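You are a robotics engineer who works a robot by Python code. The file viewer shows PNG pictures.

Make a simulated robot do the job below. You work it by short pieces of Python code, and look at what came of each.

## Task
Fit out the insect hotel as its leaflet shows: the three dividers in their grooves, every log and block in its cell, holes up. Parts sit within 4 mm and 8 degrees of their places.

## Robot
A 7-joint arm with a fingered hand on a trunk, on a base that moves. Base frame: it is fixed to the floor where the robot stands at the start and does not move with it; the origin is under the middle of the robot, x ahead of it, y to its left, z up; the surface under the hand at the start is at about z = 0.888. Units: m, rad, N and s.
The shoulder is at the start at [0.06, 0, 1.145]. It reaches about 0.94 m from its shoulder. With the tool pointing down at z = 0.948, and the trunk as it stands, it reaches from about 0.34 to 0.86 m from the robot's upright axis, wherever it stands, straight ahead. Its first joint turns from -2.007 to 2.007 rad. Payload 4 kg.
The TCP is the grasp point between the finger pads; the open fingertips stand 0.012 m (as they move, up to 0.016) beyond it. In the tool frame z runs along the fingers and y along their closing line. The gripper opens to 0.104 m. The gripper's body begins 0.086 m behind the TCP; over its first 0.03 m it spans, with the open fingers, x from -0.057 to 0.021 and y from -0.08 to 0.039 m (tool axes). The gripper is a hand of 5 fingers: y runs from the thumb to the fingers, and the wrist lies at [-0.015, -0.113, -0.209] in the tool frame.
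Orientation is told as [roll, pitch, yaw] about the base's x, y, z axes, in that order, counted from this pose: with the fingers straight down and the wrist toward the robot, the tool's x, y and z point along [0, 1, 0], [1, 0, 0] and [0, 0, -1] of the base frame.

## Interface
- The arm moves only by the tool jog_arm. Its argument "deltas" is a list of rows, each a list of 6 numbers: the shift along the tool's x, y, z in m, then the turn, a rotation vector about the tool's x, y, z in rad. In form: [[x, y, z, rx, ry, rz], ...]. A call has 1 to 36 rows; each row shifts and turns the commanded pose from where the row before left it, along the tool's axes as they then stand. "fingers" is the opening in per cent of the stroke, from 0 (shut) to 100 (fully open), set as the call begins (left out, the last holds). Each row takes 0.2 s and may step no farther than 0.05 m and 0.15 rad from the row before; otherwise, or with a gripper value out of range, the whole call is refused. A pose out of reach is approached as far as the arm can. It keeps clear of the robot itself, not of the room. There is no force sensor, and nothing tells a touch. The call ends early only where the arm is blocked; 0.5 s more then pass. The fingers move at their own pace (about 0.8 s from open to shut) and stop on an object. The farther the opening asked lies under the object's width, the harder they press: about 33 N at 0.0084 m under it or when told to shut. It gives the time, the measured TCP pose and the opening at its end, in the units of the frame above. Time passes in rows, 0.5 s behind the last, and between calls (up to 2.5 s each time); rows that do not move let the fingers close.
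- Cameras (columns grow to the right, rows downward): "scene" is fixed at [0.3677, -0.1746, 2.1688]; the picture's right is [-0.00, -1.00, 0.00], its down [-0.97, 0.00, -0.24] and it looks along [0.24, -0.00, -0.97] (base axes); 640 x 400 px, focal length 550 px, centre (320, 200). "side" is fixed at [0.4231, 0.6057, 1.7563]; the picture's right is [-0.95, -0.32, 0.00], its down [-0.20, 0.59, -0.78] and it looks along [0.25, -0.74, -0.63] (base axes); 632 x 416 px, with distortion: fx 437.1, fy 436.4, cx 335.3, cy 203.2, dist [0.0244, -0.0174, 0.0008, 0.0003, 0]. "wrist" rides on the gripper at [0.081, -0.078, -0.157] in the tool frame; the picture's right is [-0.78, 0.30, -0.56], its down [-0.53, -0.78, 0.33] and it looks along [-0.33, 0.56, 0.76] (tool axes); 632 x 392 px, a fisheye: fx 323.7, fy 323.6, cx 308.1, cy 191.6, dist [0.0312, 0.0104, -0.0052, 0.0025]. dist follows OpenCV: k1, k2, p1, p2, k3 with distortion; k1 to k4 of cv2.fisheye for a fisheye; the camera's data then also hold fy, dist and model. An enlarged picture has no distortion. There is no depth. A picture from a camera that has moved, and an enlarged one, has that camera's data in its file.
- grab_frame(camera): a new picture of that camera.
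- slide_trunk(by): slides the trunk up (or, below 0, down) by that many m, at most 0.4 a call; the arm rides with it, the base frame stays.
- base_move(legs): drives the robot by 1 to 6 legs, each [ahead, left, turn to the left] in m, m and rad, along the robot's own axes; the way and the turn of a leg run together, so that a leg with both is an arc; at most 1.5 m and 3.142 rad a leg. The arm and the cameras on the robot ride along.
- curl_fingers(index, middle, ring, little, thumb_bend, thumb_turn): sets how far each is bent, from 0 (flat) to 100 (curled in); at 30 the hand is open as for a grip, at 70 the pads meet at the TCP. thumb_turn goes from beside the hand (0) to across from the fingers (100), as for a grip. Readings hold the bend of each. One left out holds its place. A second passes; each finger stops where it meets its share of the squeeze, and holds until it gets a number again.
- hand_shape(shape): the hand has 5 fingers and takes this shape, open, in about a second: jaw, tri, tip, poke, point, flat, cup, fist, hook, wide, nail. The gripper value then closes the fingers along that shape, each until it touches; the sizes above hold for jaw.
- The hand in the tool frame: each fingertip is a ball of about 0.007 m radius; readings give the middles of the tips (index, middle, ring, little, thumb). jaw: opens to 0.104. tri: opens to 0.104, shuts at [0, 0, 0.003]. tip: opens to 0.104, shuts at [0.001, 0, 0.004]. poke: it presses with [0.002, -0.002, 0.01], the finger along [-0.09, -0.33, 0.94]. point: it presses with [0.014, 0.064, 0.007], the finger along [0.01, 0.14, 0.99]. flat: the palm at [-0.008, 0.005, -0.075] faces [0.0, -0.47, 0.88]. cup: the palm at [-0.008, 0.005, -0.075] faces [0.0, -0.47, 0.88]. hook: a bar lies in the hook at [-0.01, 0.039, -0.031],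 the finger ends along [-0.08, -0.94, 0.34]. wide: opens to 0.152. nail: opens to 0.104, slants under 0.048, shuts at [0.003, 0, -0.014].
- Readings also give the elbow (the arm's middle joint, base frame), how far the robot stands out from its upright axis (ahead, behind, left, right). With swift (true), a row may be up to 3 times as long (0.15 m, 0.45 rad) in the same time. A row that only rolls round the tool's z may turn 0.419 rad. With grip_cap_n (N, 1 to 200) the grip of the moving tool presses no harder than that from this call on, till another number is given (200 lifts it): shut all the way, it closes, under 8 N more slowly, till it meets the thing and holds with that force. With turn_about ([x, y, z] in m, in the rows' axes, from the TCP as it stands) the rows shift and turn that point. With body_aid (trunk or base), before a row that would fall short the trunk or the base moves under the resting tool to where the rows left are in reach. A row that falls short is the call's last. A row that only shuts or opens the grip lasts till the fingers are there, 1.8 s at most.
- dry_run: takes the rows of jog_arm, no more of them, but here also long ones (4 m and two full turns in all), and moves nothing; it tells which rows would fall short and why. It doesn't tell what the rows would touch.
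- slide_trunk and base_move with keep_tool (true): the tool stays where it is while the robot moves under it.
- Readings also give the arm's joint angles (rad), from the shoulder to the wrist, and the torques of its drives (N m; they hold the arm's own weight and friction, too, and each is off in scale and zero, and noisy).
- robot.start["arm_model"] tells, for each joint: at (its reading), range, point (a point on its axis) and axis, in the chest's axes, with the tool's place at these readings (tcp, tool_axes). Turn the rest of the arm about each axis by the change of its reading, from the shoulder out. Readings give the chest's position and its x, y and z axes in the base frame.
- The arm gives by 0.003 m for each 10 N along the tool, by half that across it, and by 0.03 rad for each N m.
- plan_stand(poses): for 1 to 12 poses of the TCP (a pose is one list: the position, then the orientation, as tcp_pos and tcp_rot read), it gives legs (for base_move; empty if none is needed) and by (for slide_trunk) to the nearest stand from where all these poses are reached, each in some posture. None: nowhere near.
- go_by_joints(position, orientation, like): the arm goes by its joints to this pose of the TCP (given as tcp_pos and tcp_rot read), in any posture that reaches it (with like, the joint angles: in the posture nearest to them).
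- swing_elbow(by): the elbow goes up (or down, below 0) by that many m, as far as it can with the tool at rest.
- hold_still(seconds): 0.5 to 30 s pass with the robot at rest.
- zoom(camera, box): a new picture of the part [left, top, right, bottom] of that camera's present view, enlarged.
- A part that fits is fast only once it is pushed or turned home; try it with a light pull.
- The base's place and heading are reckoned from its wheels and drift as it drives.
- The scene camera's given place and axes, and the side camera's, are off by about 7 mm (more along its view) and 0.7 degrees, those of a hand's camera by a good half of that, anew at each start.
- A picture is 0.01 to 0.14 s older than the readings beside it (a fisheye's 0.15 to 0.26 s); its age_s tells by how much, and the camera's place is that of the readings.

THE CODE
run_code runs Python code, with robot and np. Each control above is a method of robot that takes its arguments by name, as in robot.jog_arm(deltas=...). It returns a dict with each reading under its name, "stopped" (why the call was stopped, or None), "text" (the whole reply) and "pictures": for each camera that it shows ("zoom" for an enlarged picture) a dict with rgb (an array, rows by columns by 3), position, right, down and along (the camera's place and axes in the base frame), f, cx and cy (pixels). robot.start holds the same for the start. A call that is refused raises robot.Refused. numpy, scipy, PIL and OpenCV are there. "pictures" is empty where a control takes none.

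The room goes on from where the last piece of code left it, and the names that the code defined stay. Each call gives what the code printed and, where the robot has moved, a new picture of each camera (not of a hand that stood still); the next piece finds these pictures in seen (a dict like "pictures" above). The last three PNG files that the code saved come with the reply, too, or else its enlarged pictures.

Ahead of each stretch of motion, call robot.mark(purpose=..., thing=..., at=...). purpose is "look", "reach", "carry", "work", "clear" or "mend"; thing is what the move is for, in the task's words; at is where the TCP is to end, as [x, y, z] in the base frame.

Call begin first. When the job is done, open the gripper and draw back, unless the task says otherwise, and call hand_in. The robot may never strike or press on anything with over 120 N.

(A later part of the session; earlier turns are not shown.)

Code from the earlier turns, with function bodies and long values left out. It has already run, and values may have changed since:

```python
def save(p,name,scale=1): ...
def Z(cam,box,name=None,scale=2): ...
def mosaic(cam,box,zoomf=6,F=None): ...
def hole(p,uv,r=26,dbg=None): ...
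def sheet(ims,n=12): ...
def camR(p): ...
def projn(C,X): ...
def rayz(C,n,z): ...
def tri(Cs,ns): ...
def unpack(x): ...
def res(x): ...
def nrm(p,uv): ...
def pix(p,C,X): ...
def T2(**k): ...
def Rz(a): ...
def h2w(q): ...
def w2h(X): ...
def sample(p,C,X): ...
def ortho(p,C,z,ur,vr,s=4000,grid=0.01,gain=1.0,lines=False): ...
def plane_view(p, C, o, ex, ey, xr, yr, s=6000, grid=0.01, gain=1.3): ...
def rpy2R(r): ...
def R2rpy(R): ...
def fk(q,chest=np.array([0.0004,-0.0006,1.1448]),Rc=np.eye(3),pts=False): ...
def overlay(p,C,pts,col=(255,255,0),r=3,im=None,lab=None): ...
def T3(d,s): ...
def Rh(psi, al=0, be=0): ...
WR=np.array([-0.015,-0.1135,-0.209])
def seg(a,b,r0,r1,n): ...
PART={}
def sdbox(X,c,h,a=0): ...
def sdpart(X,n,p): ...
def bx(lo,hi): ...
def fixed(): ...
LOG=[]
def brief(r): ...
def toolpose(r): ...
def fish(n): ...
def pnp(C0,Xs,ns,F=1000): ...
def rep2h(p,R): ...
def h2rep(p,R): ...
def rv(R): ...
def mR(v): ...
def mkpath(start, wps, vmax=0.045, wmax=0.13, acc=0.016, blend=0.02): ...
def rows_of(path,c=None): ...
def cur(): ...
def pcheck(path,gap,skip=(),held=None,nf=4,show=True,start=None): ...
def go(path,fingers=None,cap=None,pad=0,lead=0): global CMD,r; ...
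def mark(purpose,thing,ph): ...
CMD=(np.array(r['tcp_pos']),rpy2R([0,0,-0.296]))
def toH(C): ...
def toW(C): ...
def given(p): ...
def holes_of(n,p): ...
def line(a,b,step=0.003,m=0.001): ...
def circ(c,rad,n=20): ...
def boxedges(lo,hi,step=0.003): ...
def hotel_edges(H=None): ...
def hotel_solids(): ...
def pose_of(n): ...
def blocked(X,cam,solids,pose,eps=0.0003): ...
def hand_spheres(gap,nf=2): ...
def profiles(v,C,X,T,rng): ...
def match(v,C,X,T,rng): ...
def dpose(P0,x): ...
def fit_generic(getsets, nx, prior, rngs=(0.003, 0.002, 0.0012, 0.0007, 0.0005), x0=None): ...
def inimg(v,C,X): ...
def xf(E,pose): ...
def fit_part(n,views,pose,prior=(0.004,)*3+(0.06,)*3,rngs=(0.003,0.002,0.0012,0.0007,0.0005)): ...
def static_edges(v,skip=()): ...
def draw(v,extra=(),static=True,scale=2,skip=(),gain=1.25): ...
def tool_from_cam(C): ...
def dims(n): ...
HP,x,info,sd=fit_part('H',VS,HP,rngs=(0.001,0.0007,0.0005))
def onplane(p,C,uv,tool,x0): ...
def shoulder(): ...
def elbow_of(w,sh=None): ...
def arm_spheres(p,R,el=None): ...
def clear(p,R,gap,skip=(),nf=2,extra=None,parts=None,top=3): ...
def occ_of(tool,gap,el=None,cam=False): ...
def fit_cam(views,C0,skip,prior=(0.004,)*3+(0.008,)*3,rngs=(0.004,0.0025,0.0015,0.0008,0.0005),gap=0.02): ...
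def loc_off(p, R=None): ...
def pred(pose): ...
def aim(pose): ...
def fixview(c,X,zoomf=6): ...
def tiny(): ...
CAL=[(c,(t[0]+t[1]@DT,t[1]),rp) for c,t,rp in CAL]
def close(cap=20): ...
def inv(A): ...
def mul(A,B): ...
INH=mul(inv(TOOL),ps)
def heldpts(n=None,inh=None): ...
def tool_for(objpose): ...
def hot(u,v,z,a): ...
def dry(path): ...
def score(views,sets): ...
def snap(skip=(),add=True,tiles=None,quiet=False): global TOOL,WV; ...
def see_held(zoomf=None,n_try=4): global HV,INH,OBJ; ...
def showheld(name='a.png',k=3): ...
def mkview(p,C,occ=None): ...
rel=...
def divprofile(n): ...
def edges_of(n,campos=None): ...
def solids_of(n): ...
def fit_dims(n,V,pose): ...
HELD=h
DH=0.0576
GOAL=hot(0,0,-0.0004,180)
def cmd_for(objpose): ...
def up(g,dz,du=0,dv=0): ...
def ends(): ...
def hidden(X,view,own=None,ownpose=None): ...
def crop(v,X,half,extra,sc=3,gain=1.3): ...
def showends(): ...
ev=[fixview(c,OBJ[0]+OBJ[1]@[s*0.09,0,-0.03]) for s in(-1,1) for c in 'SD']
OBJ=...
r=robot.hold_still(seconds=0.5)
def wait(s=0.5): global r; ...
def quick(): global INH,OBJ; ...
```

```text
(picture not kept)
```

```python
def shift(d,n=None,pad=2,rot=None,about=None,fingers=None,cap=None):
    c=cur(); d=HP[1]@np.array(d,float); n=n or max(1,int(np.ceil(np.linalg.norm(d)/0.004))); path=[]
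    w=np.zeros(3) if rot is None else np.array(rot,float); a=np.zeros(3) if about is None else TOOL[0]-about
    for t in np.arange(1,n+1)/n:
        Q=mR(w*t); path.append((c[0]+d*t+Q@a-a,Q@c[1]))
    return go(path,pad=pad,fingers=fingers,cap=cap)
c=cur(); d1=np.array([-0.0011,0.0001,-0.0015]); path=[(c[0]+d1*t,c[1]) for t in(0.5,1)]+[(c[0]+d1+[0,0,-0.0005*k],c[1]) for k in range(1,7)]
go(path,pad=2); TOOL=(TOOL[0]+d1+[0,0,-0.003],TOOL[1]); OBJ=mul(TOOL,INH); quick(); ends(); showends()
```

```text
t 26.4 stop None pos(h) [ 0.618  -0.0478  1.0195] err mm [ 0.7 -0.5  2.5] mrad [ 5.7 -1.2 -2.5] gap 0.0022 q [1.189, 1.377, 1.665, 1.929, -0.923, 0.962, -1.056] chest z 1.1465
26.4 [(53, 32), (273, 215), (117, 64), (302, 249)] 0.0022 [ 0.0073  0.0079  0.0043 -0.0075  0.0089  0.004  -0.0015 -0.0092  0.0025]
bottom centre - goal mm [ 0.03 -0.49 58.51] rot mrad [-27.1  -1.7  49.7] bottom z 0.9733
ends(bottom,top): [[-0.12, 5.65, 58.63], [-0.25, 7.21, 58.6], [0.18, -6.62, 58.4], [0.05, -5.06, 58.38]]
at 26 s; pictures: scene, wrist, side, a.png
```

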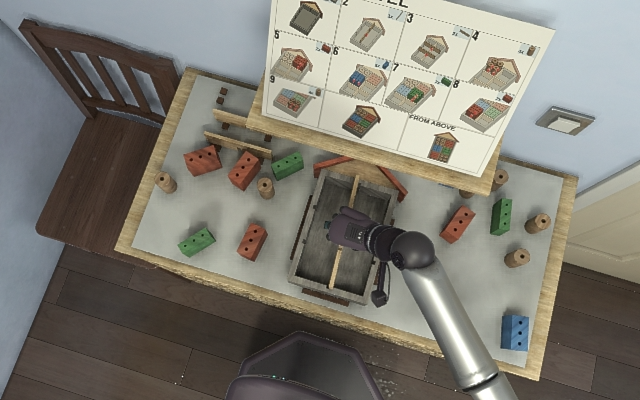

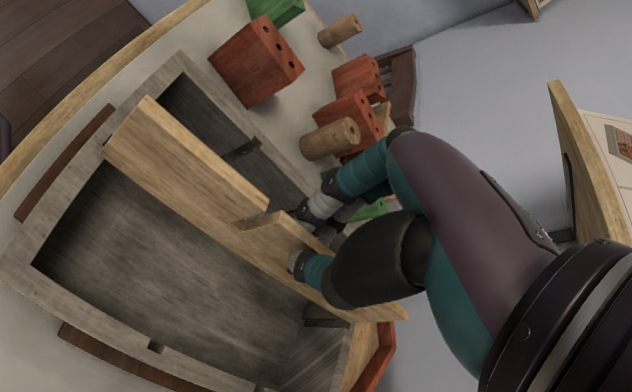

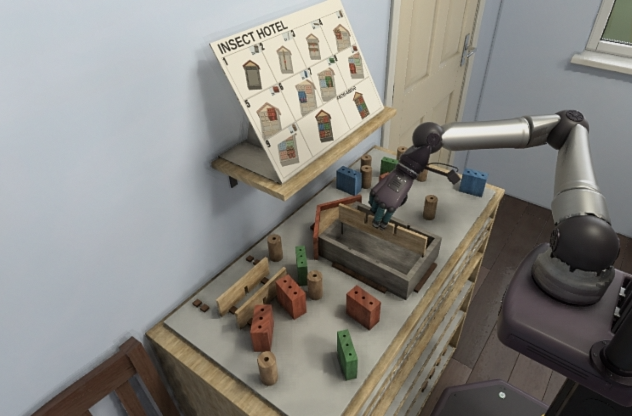

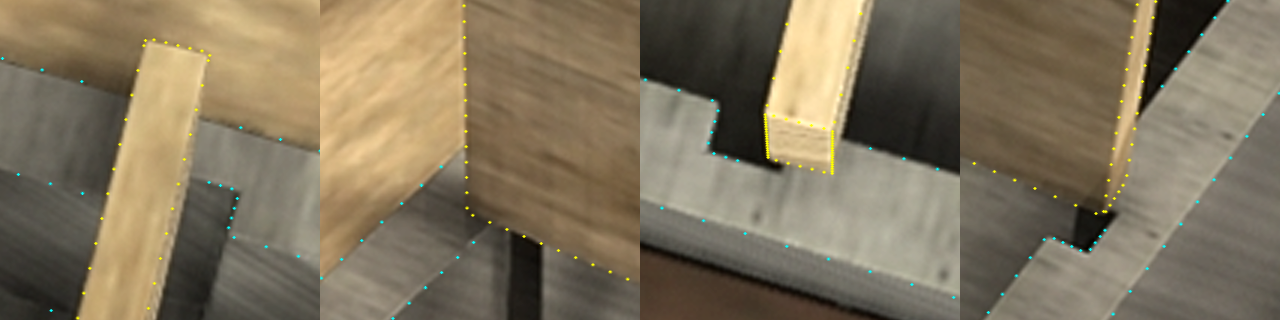

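```python
mark('work','long divider',tool_for(GOAL)[0])
b=OBJ[0]+OBJ[1]@[0,0,-DH]; c0=cur()
shift([0,0.0005,-0.0008],n=6,rot=[0.02,0,-0.052],about=b,pad=3)
snap(); OBJ=dpose(OBJ,np.array([0,-0.0007,-0.0005,0.02,0,-0.045])); quick(); ends(); showends()
```

```text
t 28.3 stop None pos(h) [ 0.6165 -0.0477  1.0188] err mm [-0.8 -0.1  2.6] mrad [-6.1  5.8 -2. ] gap 0.0034 q [1.201, 1.368, 1.663, 1.946, -0.937, 0.927, -1.0] chest z 1.1426
true tool [ 0.6186 -0.0485  1.0218] | vs pred mm [0.3 0.9 0.8] mrad [-6.   4.7  0.1] | true-read [ 2.1 -0.8  3. ] [-1.7  0.  -1.9] | pts 939/1117
28.3 [(53, 32), (276, 215), (115, 66), (301, 257)] 0.0034 [ 0.0073  0.0079  0.0043 -0.0099  0.0092  0.0022 -0.002  -0.0092  0.001 ]
bottom centre - goal mm [ 1.02 -0.09 58.5 ] rot mrad [-25.3  -1.8  47.4] bottom z 0.9733
ends(bottom,top): [[0.88, 5.77, 58.64], [0.75, 7.22, 58.62], [1.16, -5.94, 58.35], [1.02, -4.49, 58.34]]
at 28 s; pictures: scene, wrist, side, a.png
```

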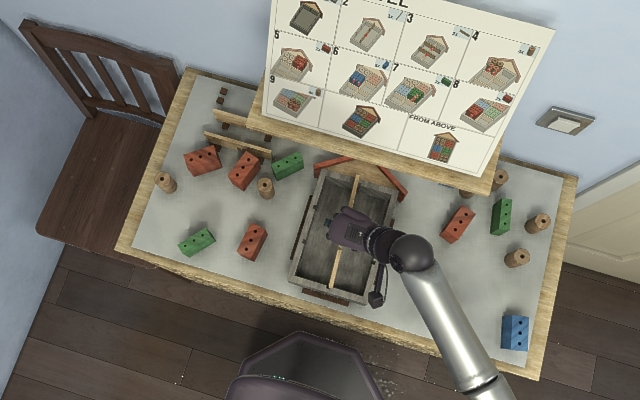

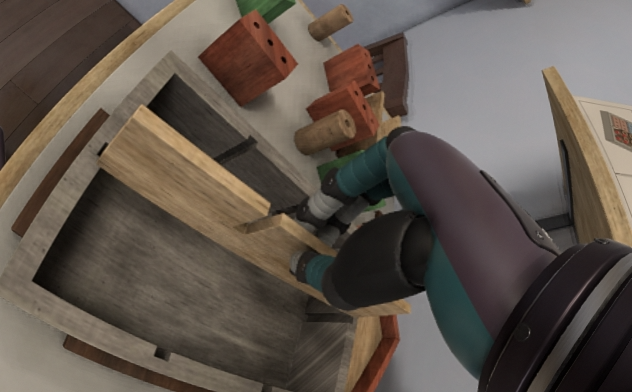

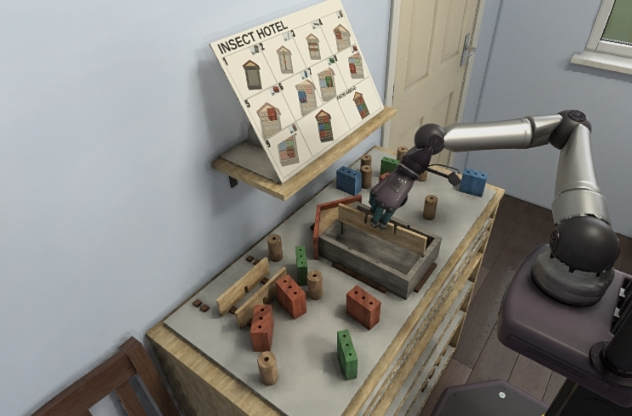

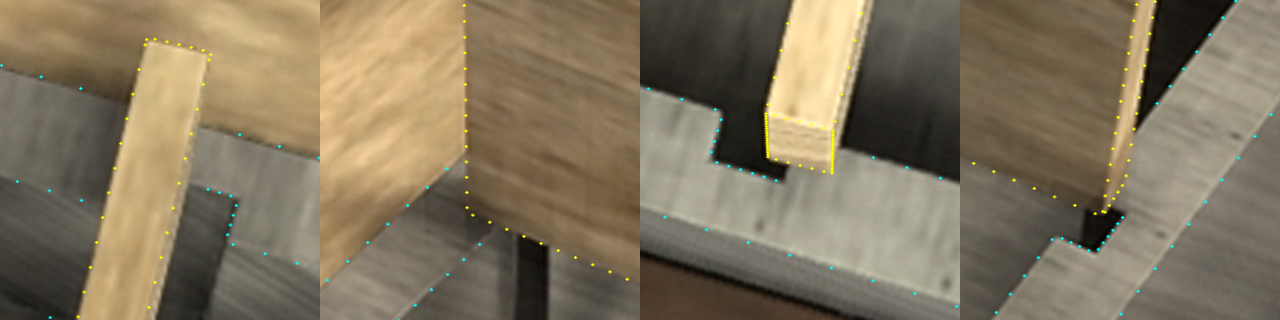

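```python
def quick(show=True,multi=True):
    global OBJ,INH
    L=dims(HELD)[0]
    ev=[fixview(c,OBJ[0]+OBJ[1]@[s*L*0.28,0,-0.03]) for s in((-1,1) if L>0.1 else (0,)) for c in 'SD']
    best=None
    for dy in((0,-0.04,0.04,-0.08,0.08) if multi else (0,)):
        ps=dpose(OBJ,np.array([0,0,0,0,0,dy]))
        for k in range(2): ps,x,info,sd=fit_part(HELD,ev,ps,rngs=(0.003,0.002,0.001,0.0007) if k==0 else (0.001,0.0005))
        s=sum(i[1]/max(i[0],30) for i in info)
        if best is None or s>best[0]: best=(s,ps,info)
    s,OBJ,info=best
    INH=mul(inv(TOOL),OBJ); print(r['time_s'],[(a,b) for a,b,_ in info],r['finger_gap'],np.array(r['fingertips'])[[0,1,4]].ravel()); rel()
mark('mend','long divider',TOOL[0]+[0,0,0.003])
shift([-0.0005,0,0.0035],n=2,pad=3,cap=10); quick()
for i in range(3): wait(0.5); quick(multi=False)
tiny()
```

```text
t 29.8 stop None pos(h) [ 0.6163 -0.0471  1.0205] err mm [-0.5  0.4  0.8] mrad [-3.2  4.7 -3.1] gap 0.0027 q [1.203, 1.365, 1.669, 1.946, -0.934, 0.93, -0.997] chest z 1.1426
29.8 [(53, 47), (275, 218), (116, 69), (301, 245)] 0.0027 [ 0.0093  0.0079  0.0039 -0.009   0.0097  0.0038 -0.002  -0.0092  0.003 ]
bottom centre - goal mm [ 0.69  1.15 60.12] rot mrad [-5.7 -3.3 46.4] bottom z 0.9749
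30.3 [(53, 47), (274, 213), (117, 70), (300, 245)] 0.0021 [ 0.0093  0.0079  0.0039 -0.0093  0.009   0.0037 -0.0003 -0.0098  0.0023]
bottom centre - goal mm [ 0.18  1.32 59.89] rot mrad [ 1.4  6.1 39.3] bottom z 0.9747
30.8 [(53, 47), (274, 216), (117, 69), (300, 244)] 0.0021 [ 0.0093  0.0079  0.0039 -0.0093  0.009   0.0037 -0.0003 -0.0098  0.0023]
bottom centre - goal mm [ 0.18  1.33 59.87] rot mrad [ 1.4  6.1 39.3] bottom z 0.9747
31.3 [(53, 47), (274, 219), (117, 70), (301, 243)] 0.0034 [ 0.0093  0.0079  0.0039 -0.0093  0.009   0.0037 -0.0003 -0.0098  0.0023]
bottom centre - goal mm [-0.39  1.19 60.17] rot mrad [ 5.3 13.2 18.4] bottom z 0.975
at 31 s; pictures: scene, wrist, side, a.png
```

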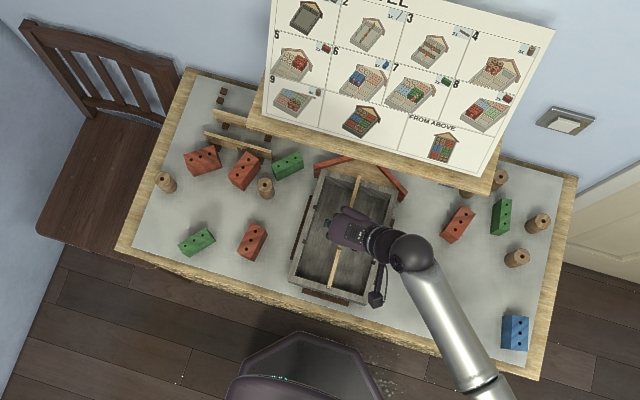

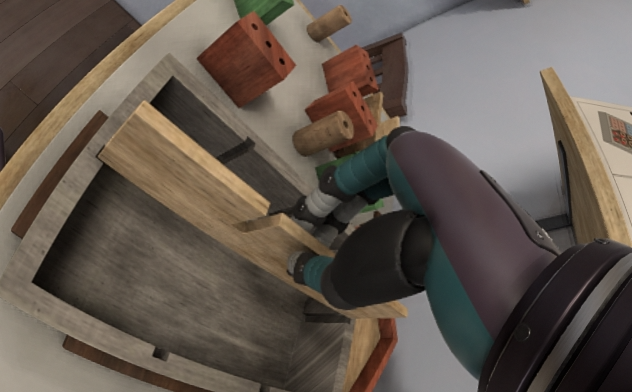

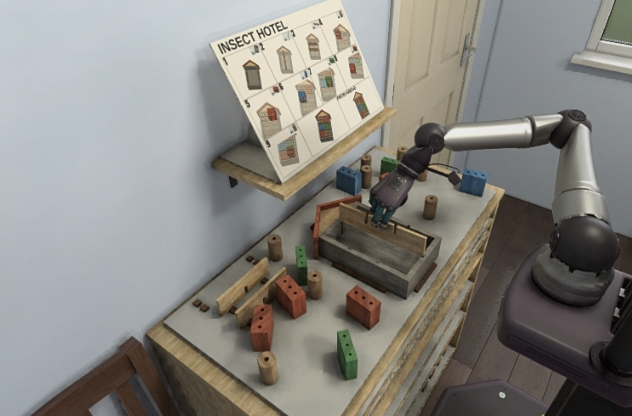

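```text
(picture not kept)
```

```python
r=robot.curl_fingers(little=100); r['cmd']=CMD; LOG.append(r); print(r['text'])
quick()
for i in range(4): wait(0.5); quick(multi=False)
tiny()
```

```text
time_s: 32.2
tcp_pos: [0.5784, -0.2221, 1.0205]
tcp_rot: [-0.256, -0.073, 1.242]
finger_gap: 0.0053
shape: fingers
bend: [69.0, 69.0, 100.0, 100.0, 68.0, 100.0]
fingertips: [[0.0093, 0.0079, 0.0039], [-0.0093, 0.009, 0.0037], [-0.0248, -0.0046, -0.0654], [-0.0362, -0.0089, -0.069], [-0.0003, -0.0098, 0.0023]]
joint angles: [1.203, 1.365, 1.669, 1.946, -0.934, 0.93, -0.997]
joint torques: [-0.1, -14.62, 8.01, -1.96, 0.5, -0.84, -0.06]
elbow: [0.1855, -0.4878, 1.2143]
trunk travel left (down, up): [-0.725, 0.265]
robot x, y, heading: [0.103, -0.1269, -0.296]
stands out: [0.525, 0.276, 0.276, 0.397]
chest position: [0.1045, -0.1286, 1.1426]
chest axes: [[0.9563, -0.2923, -0.0012], [0.2923, 0.9563, 0.0004], [0.0011, -0.0007, 1.0]]
32.2 [(53, 47), (275, 221), (117, 71), (302, 248)] 0.0053 [ 0.0093  0.0079  0.0039 -0.0093  0.009   0.0037 -0.0003 -0.0098  0.0023]
bottom centre - goal mm [-0.38  1.17 60.14] rot mrad [ 5.  13.1 17.7] bottom z 0.9749
32.7 [(53, 47), (275, 222), (117, 71), (302, 251)] 0.0053 [ 0.0093  0.0079  0.0039 -0.0093  0.009   0.0037 -0.0003 -0.0098  0.0023]
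bottom centre - goal mm [-0.38  1.16 60.14] rot mrad [ 5.  13.1 17.6] bottom z 0.9749
33.2 [(53, 46), (275, 220), (117, 71), (302, 249)] 0.0053 [ 0.0093  0.0079  0.0039 -0.0093  0.009   0.0037 -0.0003 -0.0098  0.0023]
bottom centre - goal mm [-0.38  1.16 60.14] rot mrad [ 4.9 13.  17.6] bottom z 0.9749
33.7 [(53, 47), (275, 219), (117, 72), (302, 248)] 0.0053 [ 0.0093  0.0079  0.0039 -0.0093  0.009   0.0037 -0.0003 -0.0098  0.0023]
bottom centre - goal mm [-0.38  1.15 60.14] rot mrad [ 4.9 13.  17.6] bottom z 0.9749
34.2 [(53, 47), (275, 222), (117, 71), (302, 251)] 0.0053 [ 0.0093  0.0079  0.0039 -0.0093  0.009   0.0037 -0.0003 -0.0098  0.0023]
bottom centre - goal mm [-0.38  1.16 60.14] rot mrad [ 5.  13.  17.6] bottom z 0.9749
at 34 s; pictures: scene, wrist, side, a.png
```

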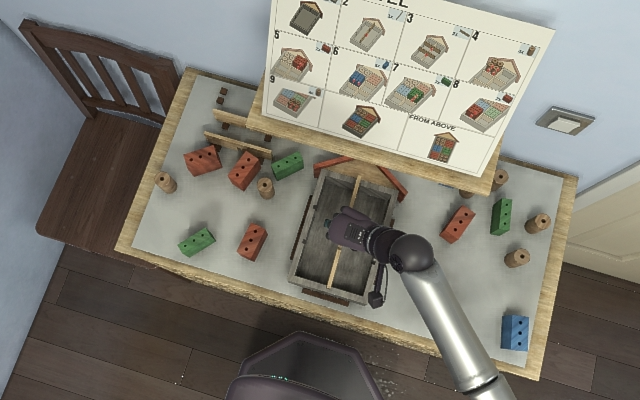

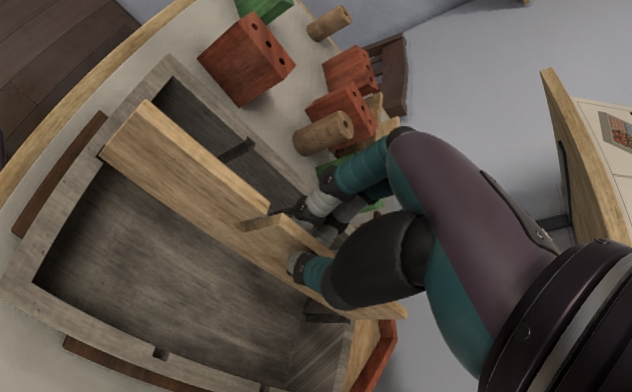

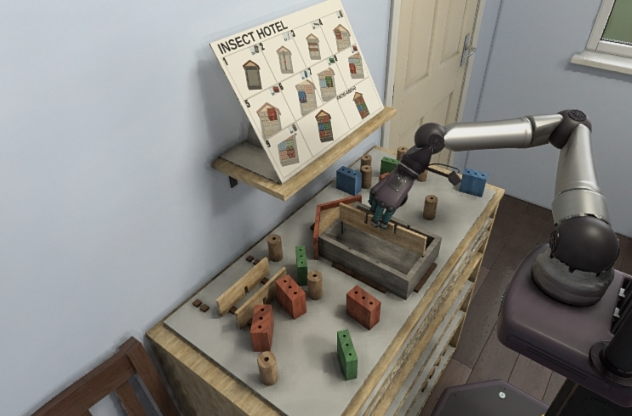

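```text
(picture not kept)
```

```python
mark('carry','long divider',tool_for(GOAL)[0])
snap(); see_held(); rel()
def align(dz,pad=3,gain=1.0,n=None,goal=None,du=0,dv=0):
    g=up(goal or GOAL,dz,du,dv); t=cmd_for(g); c=cur()
    go(mkpath(c,[(t[0],t[1],0.01)],acc=0.006),pad=pad)
    snap(); see_held(); rel(); ends()
align(0.058+0.004)
showends()
```

```text
true tool [ 0.6184 -0.048   1.0243] | vs pred mm [ 0.5  1.  -0.5] mrad [-3.4  2.9 -0.5] | true-read [ 2.1 -1.1  3.8] [-4.2  0.8 -1.4] | pts 959/1145
DL in hand moved mm [-0.  -0.4 -2.3] mrad [4.8 0.5 0.4] pts [(65, 51), (37, 37), (17, 17), (120, 111), (364, 286), (171, 116)]
bottom centre - goal mm [-0.57  1.45 60.26] rot mrad [10.3 13.2 17.4] bottom z 0.9751
t 35.5 stop None pos(h) [ 0.6162 -0.0484  1.0229] err mm [-0.6  0.   1.5] mrad [ 4.6  4.9 -1.6] gap 0.0053 q [1.215, 1.353, 1.67, 1.963, -0.944, 0.908, -0.981] chest z 1.1426
true tool [ 0.6182 -0.0493  1.026 ] | vs pred mm [ 0.2  0.4 -0.3] mrad [4.9 0.8 3.2] | true-read [ 2.  -0.9  3.1] [-4.5 -0.8  0.8] | pts 985/1179
DL in hand moved mm [-0.2 -0.1 -0. ] mrad [-1.6  5.  -5. ] pts [(65, 64), (38, 38), (17, 17), (120, 106), (364, 297), (166, 113)]
bottom centre - goal mm [-0.51 -0.15 62.04] rot mrad [ 5.8  3.5 -1.3] bottom z 0.9768
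ends(bottom,top): [[-0.51, -0.31, 61.61], [-0.31, -0.64, 61.61], [-0.51, 0.0, 62.48], [-0.31, -0.33, 62.48]]
at 36 s; pictures: scene, wrist, side, a.png
```

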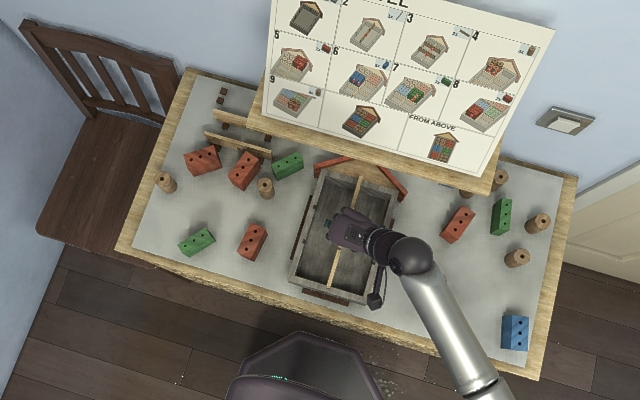

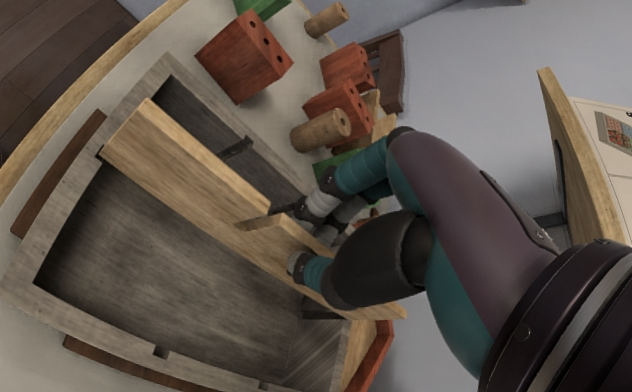

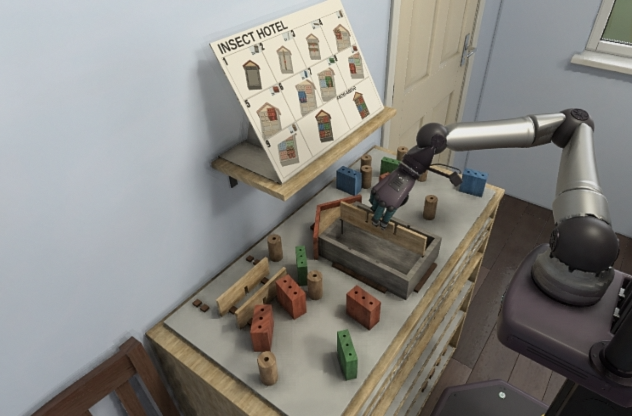

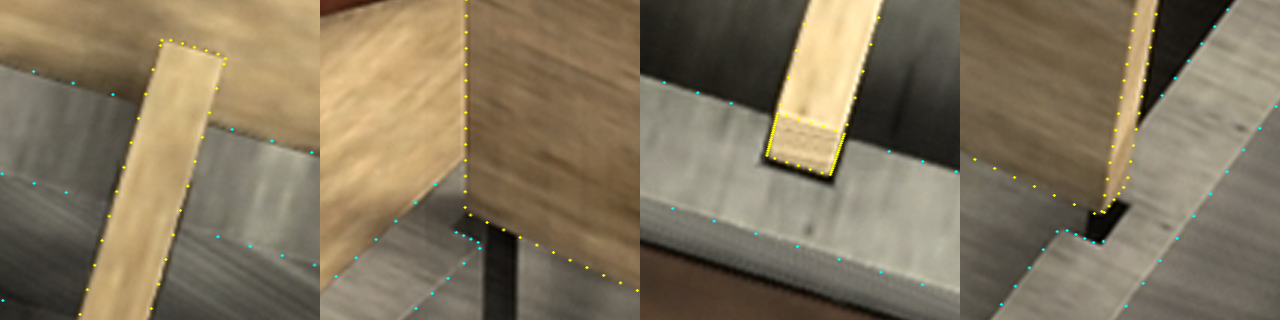

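```python
shift([0.0003,0.0001,-0.008],n=4,pad=3)
snap(); see_held(); rel(); ends(); showends()
```

```text
t 37.0 stop None pos(h) [ 0.6171 -0.0488  1.0148] err mm [ 0.  -0.6  1.4] mrad [ 4.6  4.9 -1.6] gap 0.0053 q [1.215, 1.361, 1.651, 1.969, -0.955, 0.894, -0.988] chest z 1.1426
true tool [ 0.6179 -0.0496  1.0179] | vs pred mm [-0.4 -0.1 -0.4] mrad [ 3.6  2.1 -0.3] | true-read [ 0.8 -0.7  3.1] [-4.9  0.7 -2.1] | pts 928/1105
DL in hand moved mm [0.3 0.  0. ] mrad [1.4 0.5 3.6] pts [(62, 45), (38, 38), (17, 17), (120, 111), (354, 279), (165, 105)]
bottom centre - goal mm [-0.64 -0.36 53.96] rot mrad [ 6.8  5.5 -0.6] bottom z 0.9688
ends(bottom,top): [[-0.64, -0.43, 53.28], [-0.32, -0.82, 53.28], [-0.63, -0.3, 54.64], [-0.32, -0.69, 54.64]]
at 37 s; pictures: scene, wrist, side, a.png
```

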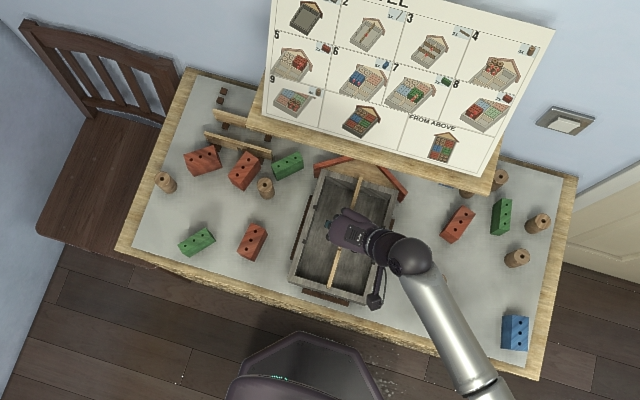

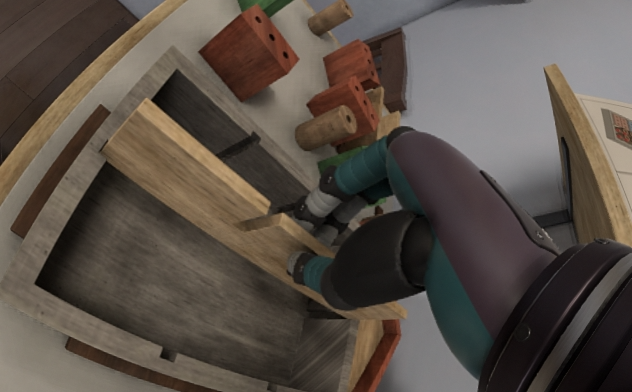

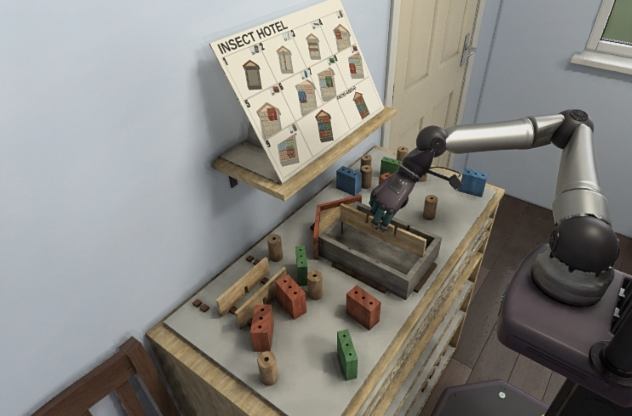

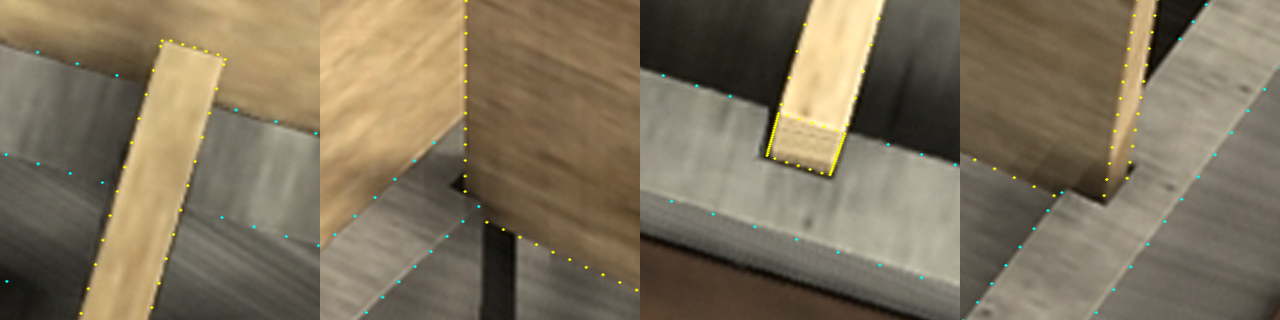

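```python
mark('work','long divider',tool_for(GOAL)[0])
c=cur(); e=c[0]+HP[1]@[0.0004,0.0006,-0.0548]
path=mkpath(c,[(e,c[1],0.009)],acc=0.005); print(clear(pred(path[-1])[0],c[1],0.005))
go(path,pad=2)
snap(); see_held(); rel(); ends(); showheld(); print(r['joint torques'])
```

```text
[(0.0373, 'hR', 'th'), (0.0408, 'hL', 'f1'), (0.048, 'table', 'f0')]
t 39.1 stop None pos(h) [ 0.6175 -0.0482  0.9619] err mm [ 0.1 -0.6  3.3] mrad [ 4.5  2.9 -1.8] gap 0.0051 q [1.199, 1.436, 1.524, 1.986, -1.058, 0.805, -1.011] chest z 1.1469
true tool [ 0.6187 -0.0483  0.9644] | vs pred mm [0.2 0.4 0.9] mrad [ 3.3  1.3 -0.4] | true-read [ 1.2 -0.1  2.5] [-4.3  2.9 -2.3] | pts 505/565
DL in hand moved mm [-0.   0.1  0.1] mrad [-8.2 -5.6  0.1] pts [(43, 39), (38, 37), (17, 16), (120, 105), (296, 201), (137, 108)]
bottom centre - goal mm [0.53 0.48 0.53] rot mrad [-0.9  0.1 -0.8] bottom z 0.9153
ends(bottom,top): [[0.53, 0.38, 0.52], [0.54, 0.43, 0.52], [0.53, 0.58, 0.55], [0.54, 0.63, 0.55]]
[-0.29, -14.77, 6.83, -0.64, 0.37, -0.47, -0.02]
at 39 s; pictures: scene, wrist, side, a.png
```

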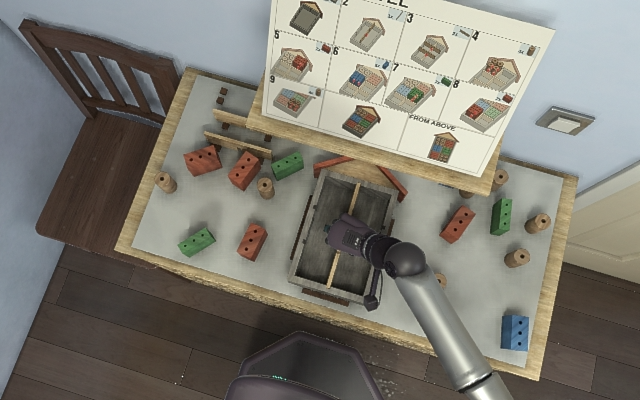

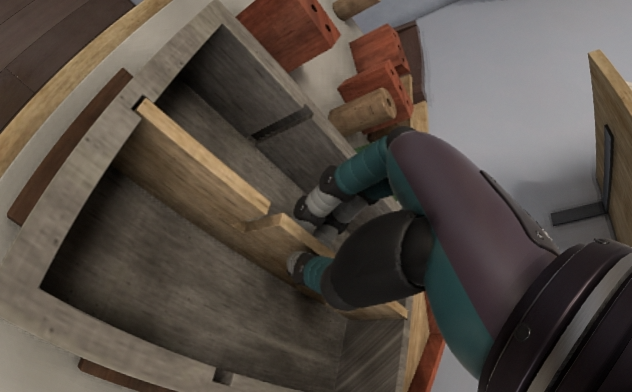

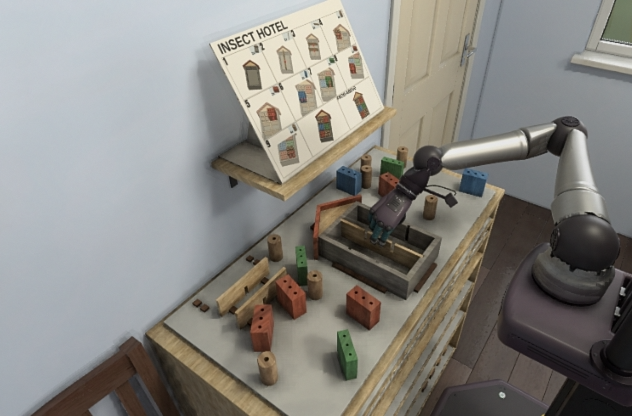

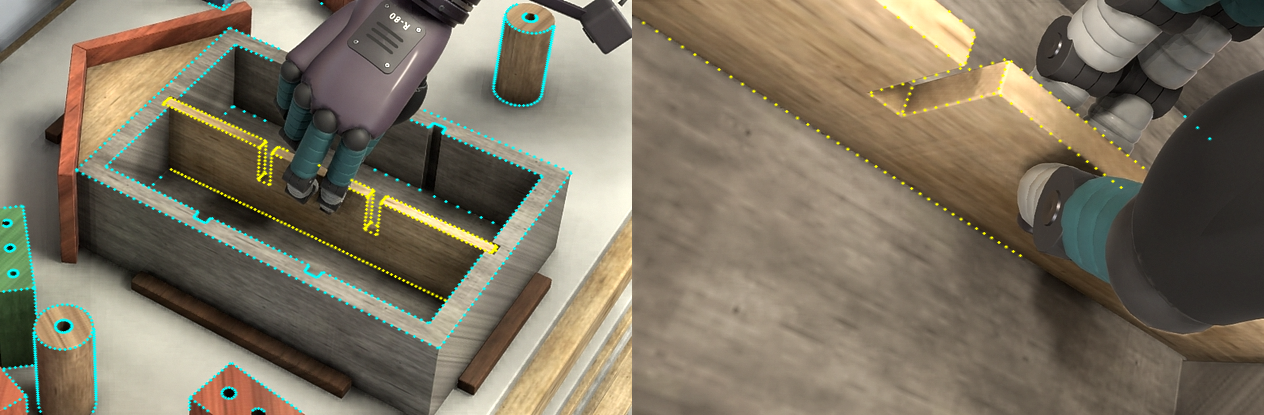

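```python
shift([-0.0006,-0.0005,0.0016],n=2,pad=2)
snap(); see_held(); rel(); tiny()
```

```text
t 40.0 stop None pos(h) [ 0.6166 -0.0483  0.9618] err mm [-0.2 -0.2  1.6] mrad [ 4.6  4.9 -1.6] gap 0.0051 q [1.203, 1.436, 1.525, 1.99, -1.056, 0.806, -1.012] chest z 1.1468
true tool [ 0.6179 -0.0491  0.9645] | vs pred mm [-0.1 -0.1 -1. ] mrad [ 1.1  1.2 -0.1] | true-read [ 1.3 -0.9  2.7] [-5.   1.5 -2.3] | pts 513/569
DL in hand moved mm [ 0.1 -0.1 -0.1] mrad [ 9.8 -0.3 -0.3] pts [(43, 40), (38, 37), (17, 16), (120, 109), (298, 211), (131, 112)]
bottom centre - goal mm [-0.24  0.04  0.6 ] rot mrad [ 8.4  0.4 -1. ] bottom z 0.9154
at 40 s; pictures: scene, wrist, side, a.png
```

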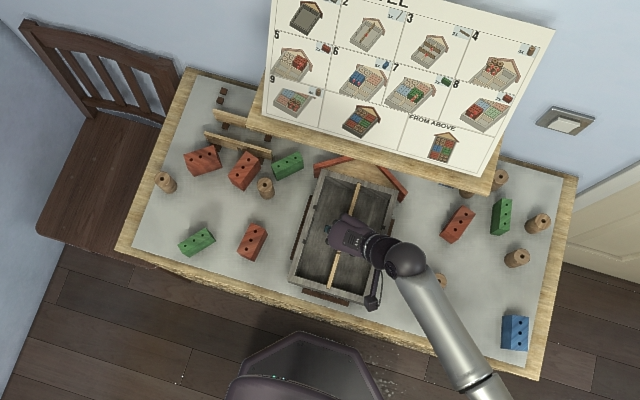

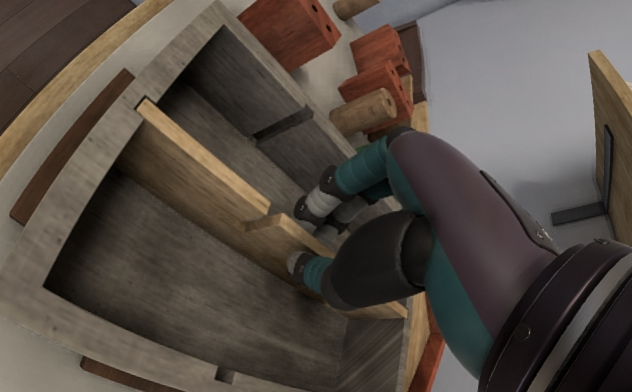

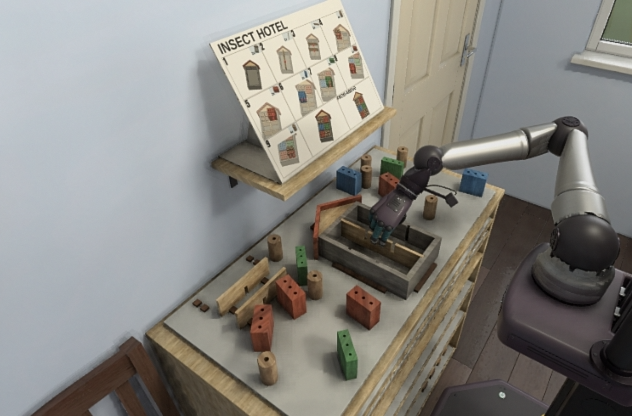

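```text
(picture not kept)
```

```python
c=cur(); mark('clear','long divider',c[0]+[0,0,0.04])
path=mkpath(c,[(c[0]+[0,0,0.04],c[1],0.02)])
go(path,fingers=20,lead=2); print(r['shape'],r['bend'],r['fingertips'])
def setdown():
    global HELD
    PART[HELD]=dict(c=OBJ[0].copy(),a=float(np.degrees(np.arctan2(OBJ[1][1,0],OBJ[1][0,0])))); HELD=None
setdown(); tiny()
```

```text
t 42.5 stop None pos(h) [ 0.6156 -0.0489  1.0008] err mm [-1.2 -0.8  0.6] mrad [ 4.6  4.9 -1.6] gap 0.0207 q [1.211, 1.388, 1.621, 1.977, -0.99, 0.874, -0.988] chest z 1.1443
tri [62.0, 62.0, 95.0, 97.0, 62.0, 100.0] [[0.0085, 0.0167, 0.0048], [-0.0085, 0.0185, 0.0044], [-0.025, -0.0066, -0.0546], [-0.0358, -0.0076, -0.0622], [0.0002, -0.019, 0.0042]]
at 43 s; pictures: scene, wrist, side, a.png
```

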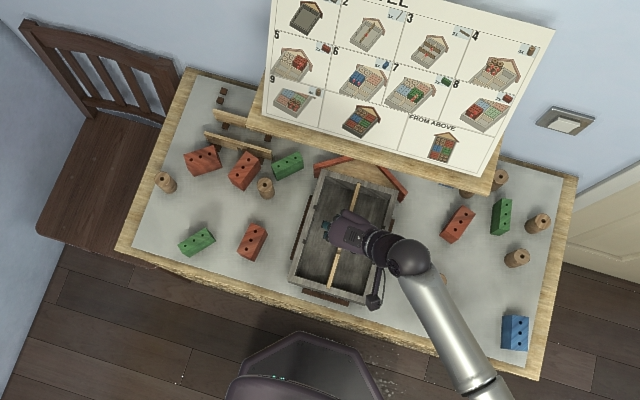

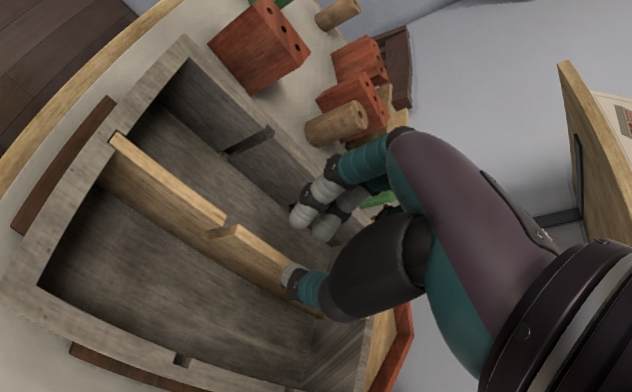

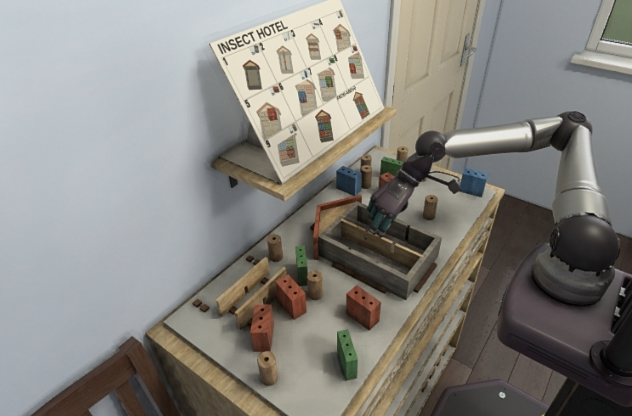

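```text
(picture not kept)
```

```python
for i,(c,t,rp) in enumerate(CAL): print(i,c[0],((t[0]-c[0])*1000).round(1),(rv(t[1]@c[1].T)*1000).round(1),((t[0]-rp[0])*1000).round(1))
SWS=(0,-40,-80)
def elbow_sw(w,sw):
    sh=shoulder(); e,L=elbow_of(w,sh); d=(w-sh)/L; return sh+mR(d*np.radians(-sw))@(e-sh)
def swivel_now():
    w=rep2h(*toolpose(r)); w=w[0]+w[1]@WR; el=rep2h(np.array(r['elbow']),np.eye(3))[0]; s=np.arange(-150,150,2); return int(s[np.argmin([np.linalg.norm(elbow_sw(w,a)-el) for a in s])])
def arm_spheres(p,R,el=None):
    w=p+R@WR
    if el is not None: return seg(w,el,0.04,0.044,16)
    return np.vstack([seg(w,elbow_sw(w,s),0.038,0.042,12) for s in SWS])
print('swivel',swivel_now())
def objpose(n): return pose_of(n)
def plan_pick(n,R,G,via=(),gap=None,above=0.028,vmax=0.045):
    a=aim((G,R)); top=PART[n]['c'][2]; hz=max(top,0.973)+above-G[2]
    return mkpath(cur(),list(via)+[(a[0]+[0,0,hz],a[1]),(a[0],a[1],0.014)],blend=0.03,vmax=vmax)
R1=Rh(0,10,1.5); G=PART['D1']['c']+[0,0.0255,-0.0085]
path=plan_pick('D1',R1,G,via=[([0.63,0.06,1.04],Rh(55,12,1.5)),([0.72,0.26,1.03],Rh(8,10,1.5))])
pcheck([pred(q) for q in path],0.021)
```

```text
0 [ 0.5095 -0.3922  1.2391] [-1.3  0.8  3.7] [ 0.7  2.2 -1.2] [-1.3  0.8  3.7]
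1 [ 0.6  -0.03  1.11] [1.6 0.8 3.5] [-3.5  2.1  3. ] [1.4 0.5 2. ]
2 [0.872 0.258 0.99 ] [ 1.5 -1.3  3. ] [-4.1  8.  -3.3] [ 0.8 -0.2  2.2]
3 [0.8819 0.2573 0.95  ] [ 0.5 -1.1  2.5] [-1.4  6.8  1.3] [ 0.  -0.2  3.4]
4 [0.8739 0.2633 1.025 ] [ 1.3 -1.4  1.3] [-1.1  6.3  1.1] [ 0.2 -0.9 -0.3]
5 [ 0.6179 -0.0495  1.0285] [ 1.1 -2.4  4.5] [-5.5  2.5 -3.6] [ 0.2 -2.8  2.8]
6 [ 0.6184 -0.0474  1.0215] [ 0.9 -1.5  5.3] [ 1.7 -0.4 -5.1] [ 1.2 -1.3  2.8]
7 [ 0.6173 -0.0475  1.0162] [ 1.3 -1.   5.6] [-7.9  5.8 -4. ] [ 2.1 -0.8  3. ]
8 [ 0.6168 -0.0475  1.0197] [ 1.6 -0.5  4.6] [-7.3  5.5 -4.5] [ 2.1 -1.1  3.8]
9 [ 0.6167 -0.0484  1.0214] [ 1.5 -0.9  4.6] [ 0.1  4.2 -0.9] [ 2.  -0.9  3.1]
10 [ 0.617  -0.0483  1.0134] [ 0.9 -1.3  4.5] [-0.2  5.7 -3.8] [ 0.8 -0.7  3.1]
11 [ 0.6174 -0.0476  0.9586] [ 1.4 -0.7  5.8] [ 0.2  5.9 -4.1] [ 1.2 -0.1  2.5]
12 [ 0.6168 -0.0481  0.9602] [ 1.1 -1.1  4.4] [-0.3  6.4 -3.9] [ 1.3 -0.9  2.7]
swivel -82
21 rows; clearances:
   ('D1', (0.0064, 'th', [0.823, 0.277, 0.963]))
   ('D2', (0.019, 'th', [0.823, 0.277, 0.952]))
   ('DL', (0.0201, 'th', [0.617, -0.047, 1.002]))
   ('shelf', (0.0352, 'forearm', [0.823, 0.276, 0.98]))
   ('table', (0.0372, 'f0', [0.823, 0.277, 0.952]))
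at 43 s; pictures: none, as the robot has not moved
```

```python
CAL=[c for i,c in enumerate(CAL) if i not in(4,5,7,11)]
def grab(n,G,R,cap=15,tol=0.0015):
    global HELD,INH,OBJ,r
    snap(); e=(TOOL[0]-G); ey=e@R[:,1]; print('off grip mm (x,y,z tool)',((e@R)*1000).round(1),'mrad',(rv(TOOL[1]@R.T)*1000).round(1),'swivel',swivel_now())
    if abs(ey)>tol or np.linalg.norm(e)>0.003:
        c=cur(); go([(c[0]-e,c[1])],pad=1)
    go([cur()],fingers=0,cap=cap)
    r=robot.curl_fingers(little=100); r['cmd']=CMD; LOG.append(r); print('gap',r['finger_gap'],r['bend'],np.array(r['fingertips'])[[0,1,4]].ravel())
    snap(skip=[n],add=False)
    HELD=n; OBJ=pose_of(n); INH=mul(inv(TOOL),OBJ); PART.pop(n); see_held()
mark('reach','short divider',G)
path=plan_pick('D1',R1,G,via=[([0.63,0.06,1.04],Rh(55,12,1.5)),([0.72,0.26,1.03],Rh(8,10,1.5))])
go(path,pad=2)
grab('D1',G,R1); showheld()
```

```text
t 47.9 stop None pos(h) [0.8215 0.2779 0.951 ] err mm [-0.7  0.2  1.7] mrad [-4.1  3.  -1.2] gap 0.0208 q [-0.38, 1.225, 0.733, 0.852, -1.454, 1.066, 1.176] chest z 1.145
true tool [0.8226 0.2784 0.9525] | vs pred mm [-0.7  1.8  0.3] mrad [-1.9  2.7 -2.4] | true-read [1.1 0.5 1.5] [-0.5  6.9 -2. ] | pts 510/639
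off grip mm (x,y,z tool) [ 1.7 -0.7 -0.7] mrad [-1.9  2.7 -2.4] swivel -40
t 49.6 stop None pos(h) [0.8214 0.278  0.9508] err mm [-0.8  0.2  1.5] mrad [-4.1  3.  -1.2] gap 0.0024 q [-0.38, 1.225, 0.733, 0.853, -1.454, 1.066, 1.178] chest z 1.145
gap 0.0046 [69.0, 70.0, 100.0, 100.0, 68.0, 100.0] [ 0.0083  0.0084  0.0039 -0.0099  0.009   0.0032 -0.001  -0.0097  0.0029]
true tool [0.8224 0.2773 0.9533] | vs pred mm [-0.5 -0.4  1. ] mrad [-1.2  0.6 -0.5] | true-read [ 1.  -0.6  2.4] [-0.9  6.4 -1.6] | pts 407/516
D1 in hand moved mm [-0.4 -0.   0.5] mrad [-19.   -2.8  -2.6] pts [(25, 23), (111, 84), (108, 66), (12, 11)]
at 51 s; pictures: scene, wrist, side, a.png
```

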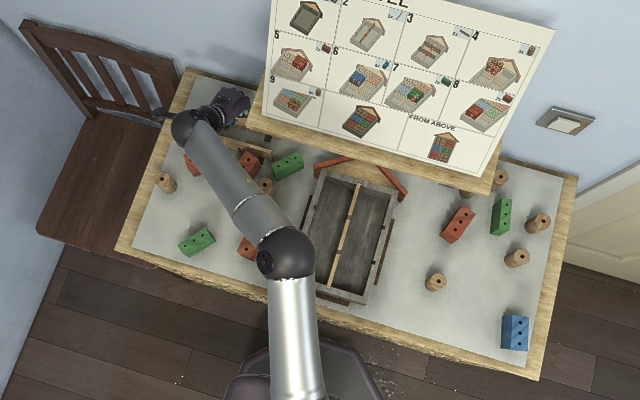

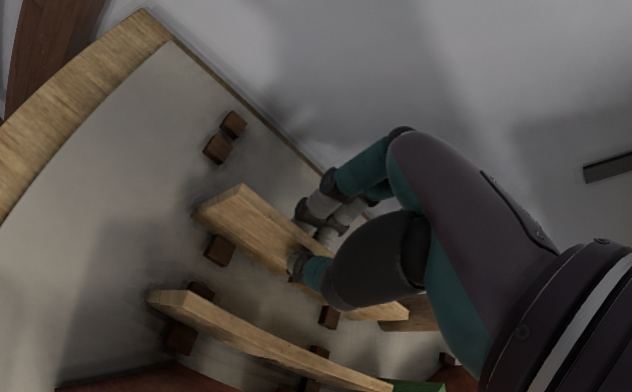

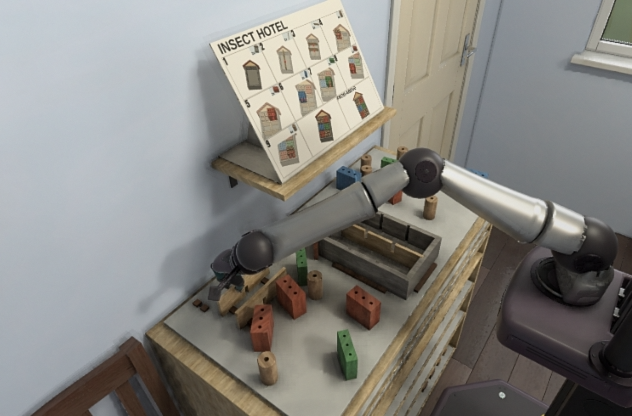

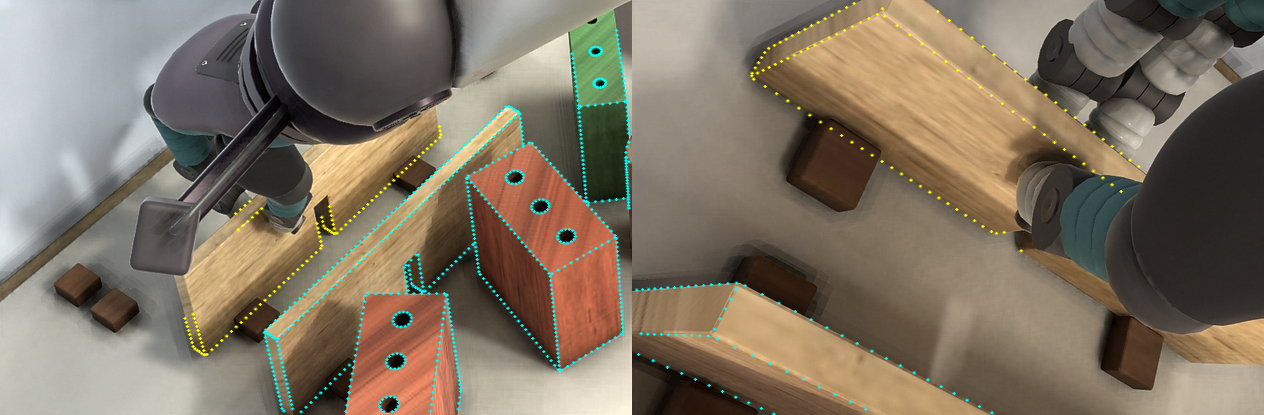

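```python
GOAL=hot(0.041,0,0.0001,90)
def carry(via,dz,minclear=0.004,pad=3,vmax=0.042,skip=(),lift=0.02,liftv=0.014,g=None,blend=0.03,run=True):
    hov=aim(tool_for(up(g or GOAL,dz))); c=cur()
    path=mkpath(c,[(c[0]+[0,0,lift],c[1],liftv)]+[(w[0],hov[1] if w[1] is None else w[1]) for w in via]+[(hov[0],hov[1],0.02)],vmax=vmax,wmax=0.12,blend=blend)
    o=pcheck([pred(q) for q in path],dims(HELD)[1]-0.002,held=heldpts(),start=TOOL,skip=skip)
    if o[0][1][0]<minclear or not run: print('NOT RUN'); return False
    mark('carry',NAME(HELD),tool_for(GOAL)[0]); go(path,pad=pad); snap(); see_held(n_try=6); rel(); return True
def NAME(n): return {'L':'log','R':'red block','G':'green block','B':'blue block','D':'long divider' if n=='DL' else 'short divider'}[n[0]]
c=cur()
if carry([(c[0]+[-0.005,0.005,0.092],c[1]),([0.68,0.24,1.05],None),([0.66,0.02,1.046],None)],0.058+0.009): ends(); showheld()
```

```text
19 rows; clearances:
   ('hR', (0.0091, 'held', [0.664, -0.022, 1.033]))
   ('DL', (0.0092, 'held', [0.664, -0.022, 1.033]))
   ('hL', (0.0094, 'held', [0.664, -0.022, 1.033]))
   ('D2', (0.0242, 'th', [0.823, 0.277, 0.956]))
   ('RA', (0.0263, 'held', [0.734, 0.257, 1.05]))
t 55.7 stop None pos(h) [ 0.6616 -0.0233  1.0305] err mm [-0.8 -0.7  1.5] mrad [-4.9  3.4  0.6] gap 0.0045 q [0.483, 0.429, 0.867, 2.026, -1.393, 0.592, 1.311] chest z 1.1448
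true tool [ 0.6625 -0.0232  1.0345] | vs pred mm [-1.3 -1.   2. ] mrad [-4.6  5.2 -1. ] | true-read [1.  0.1 4. ] [-2.7  5.7 -0.1] | pts 1195/1479
D1 in hand moved mm [-0.4 -0.1  0.3] mrad [11.2 -2.2 13.5] pts [(23, 19), (117, 105), (133, 101), (113, 88)]
bottom centre - goal mm [-1.88 -0.69 69.38] rot mrad [ 6.6  3.  12.5] bottom z 0.9846
ends(bottom,top): [[-0.84, -0.68, 68.84], [-0.67, -1.06, 68.84], [-2.91, -0.7, 69.93], [-2.74, -1.08, 69.93]]
at 56 s; pictures: scene, wrist, side, a.png
```

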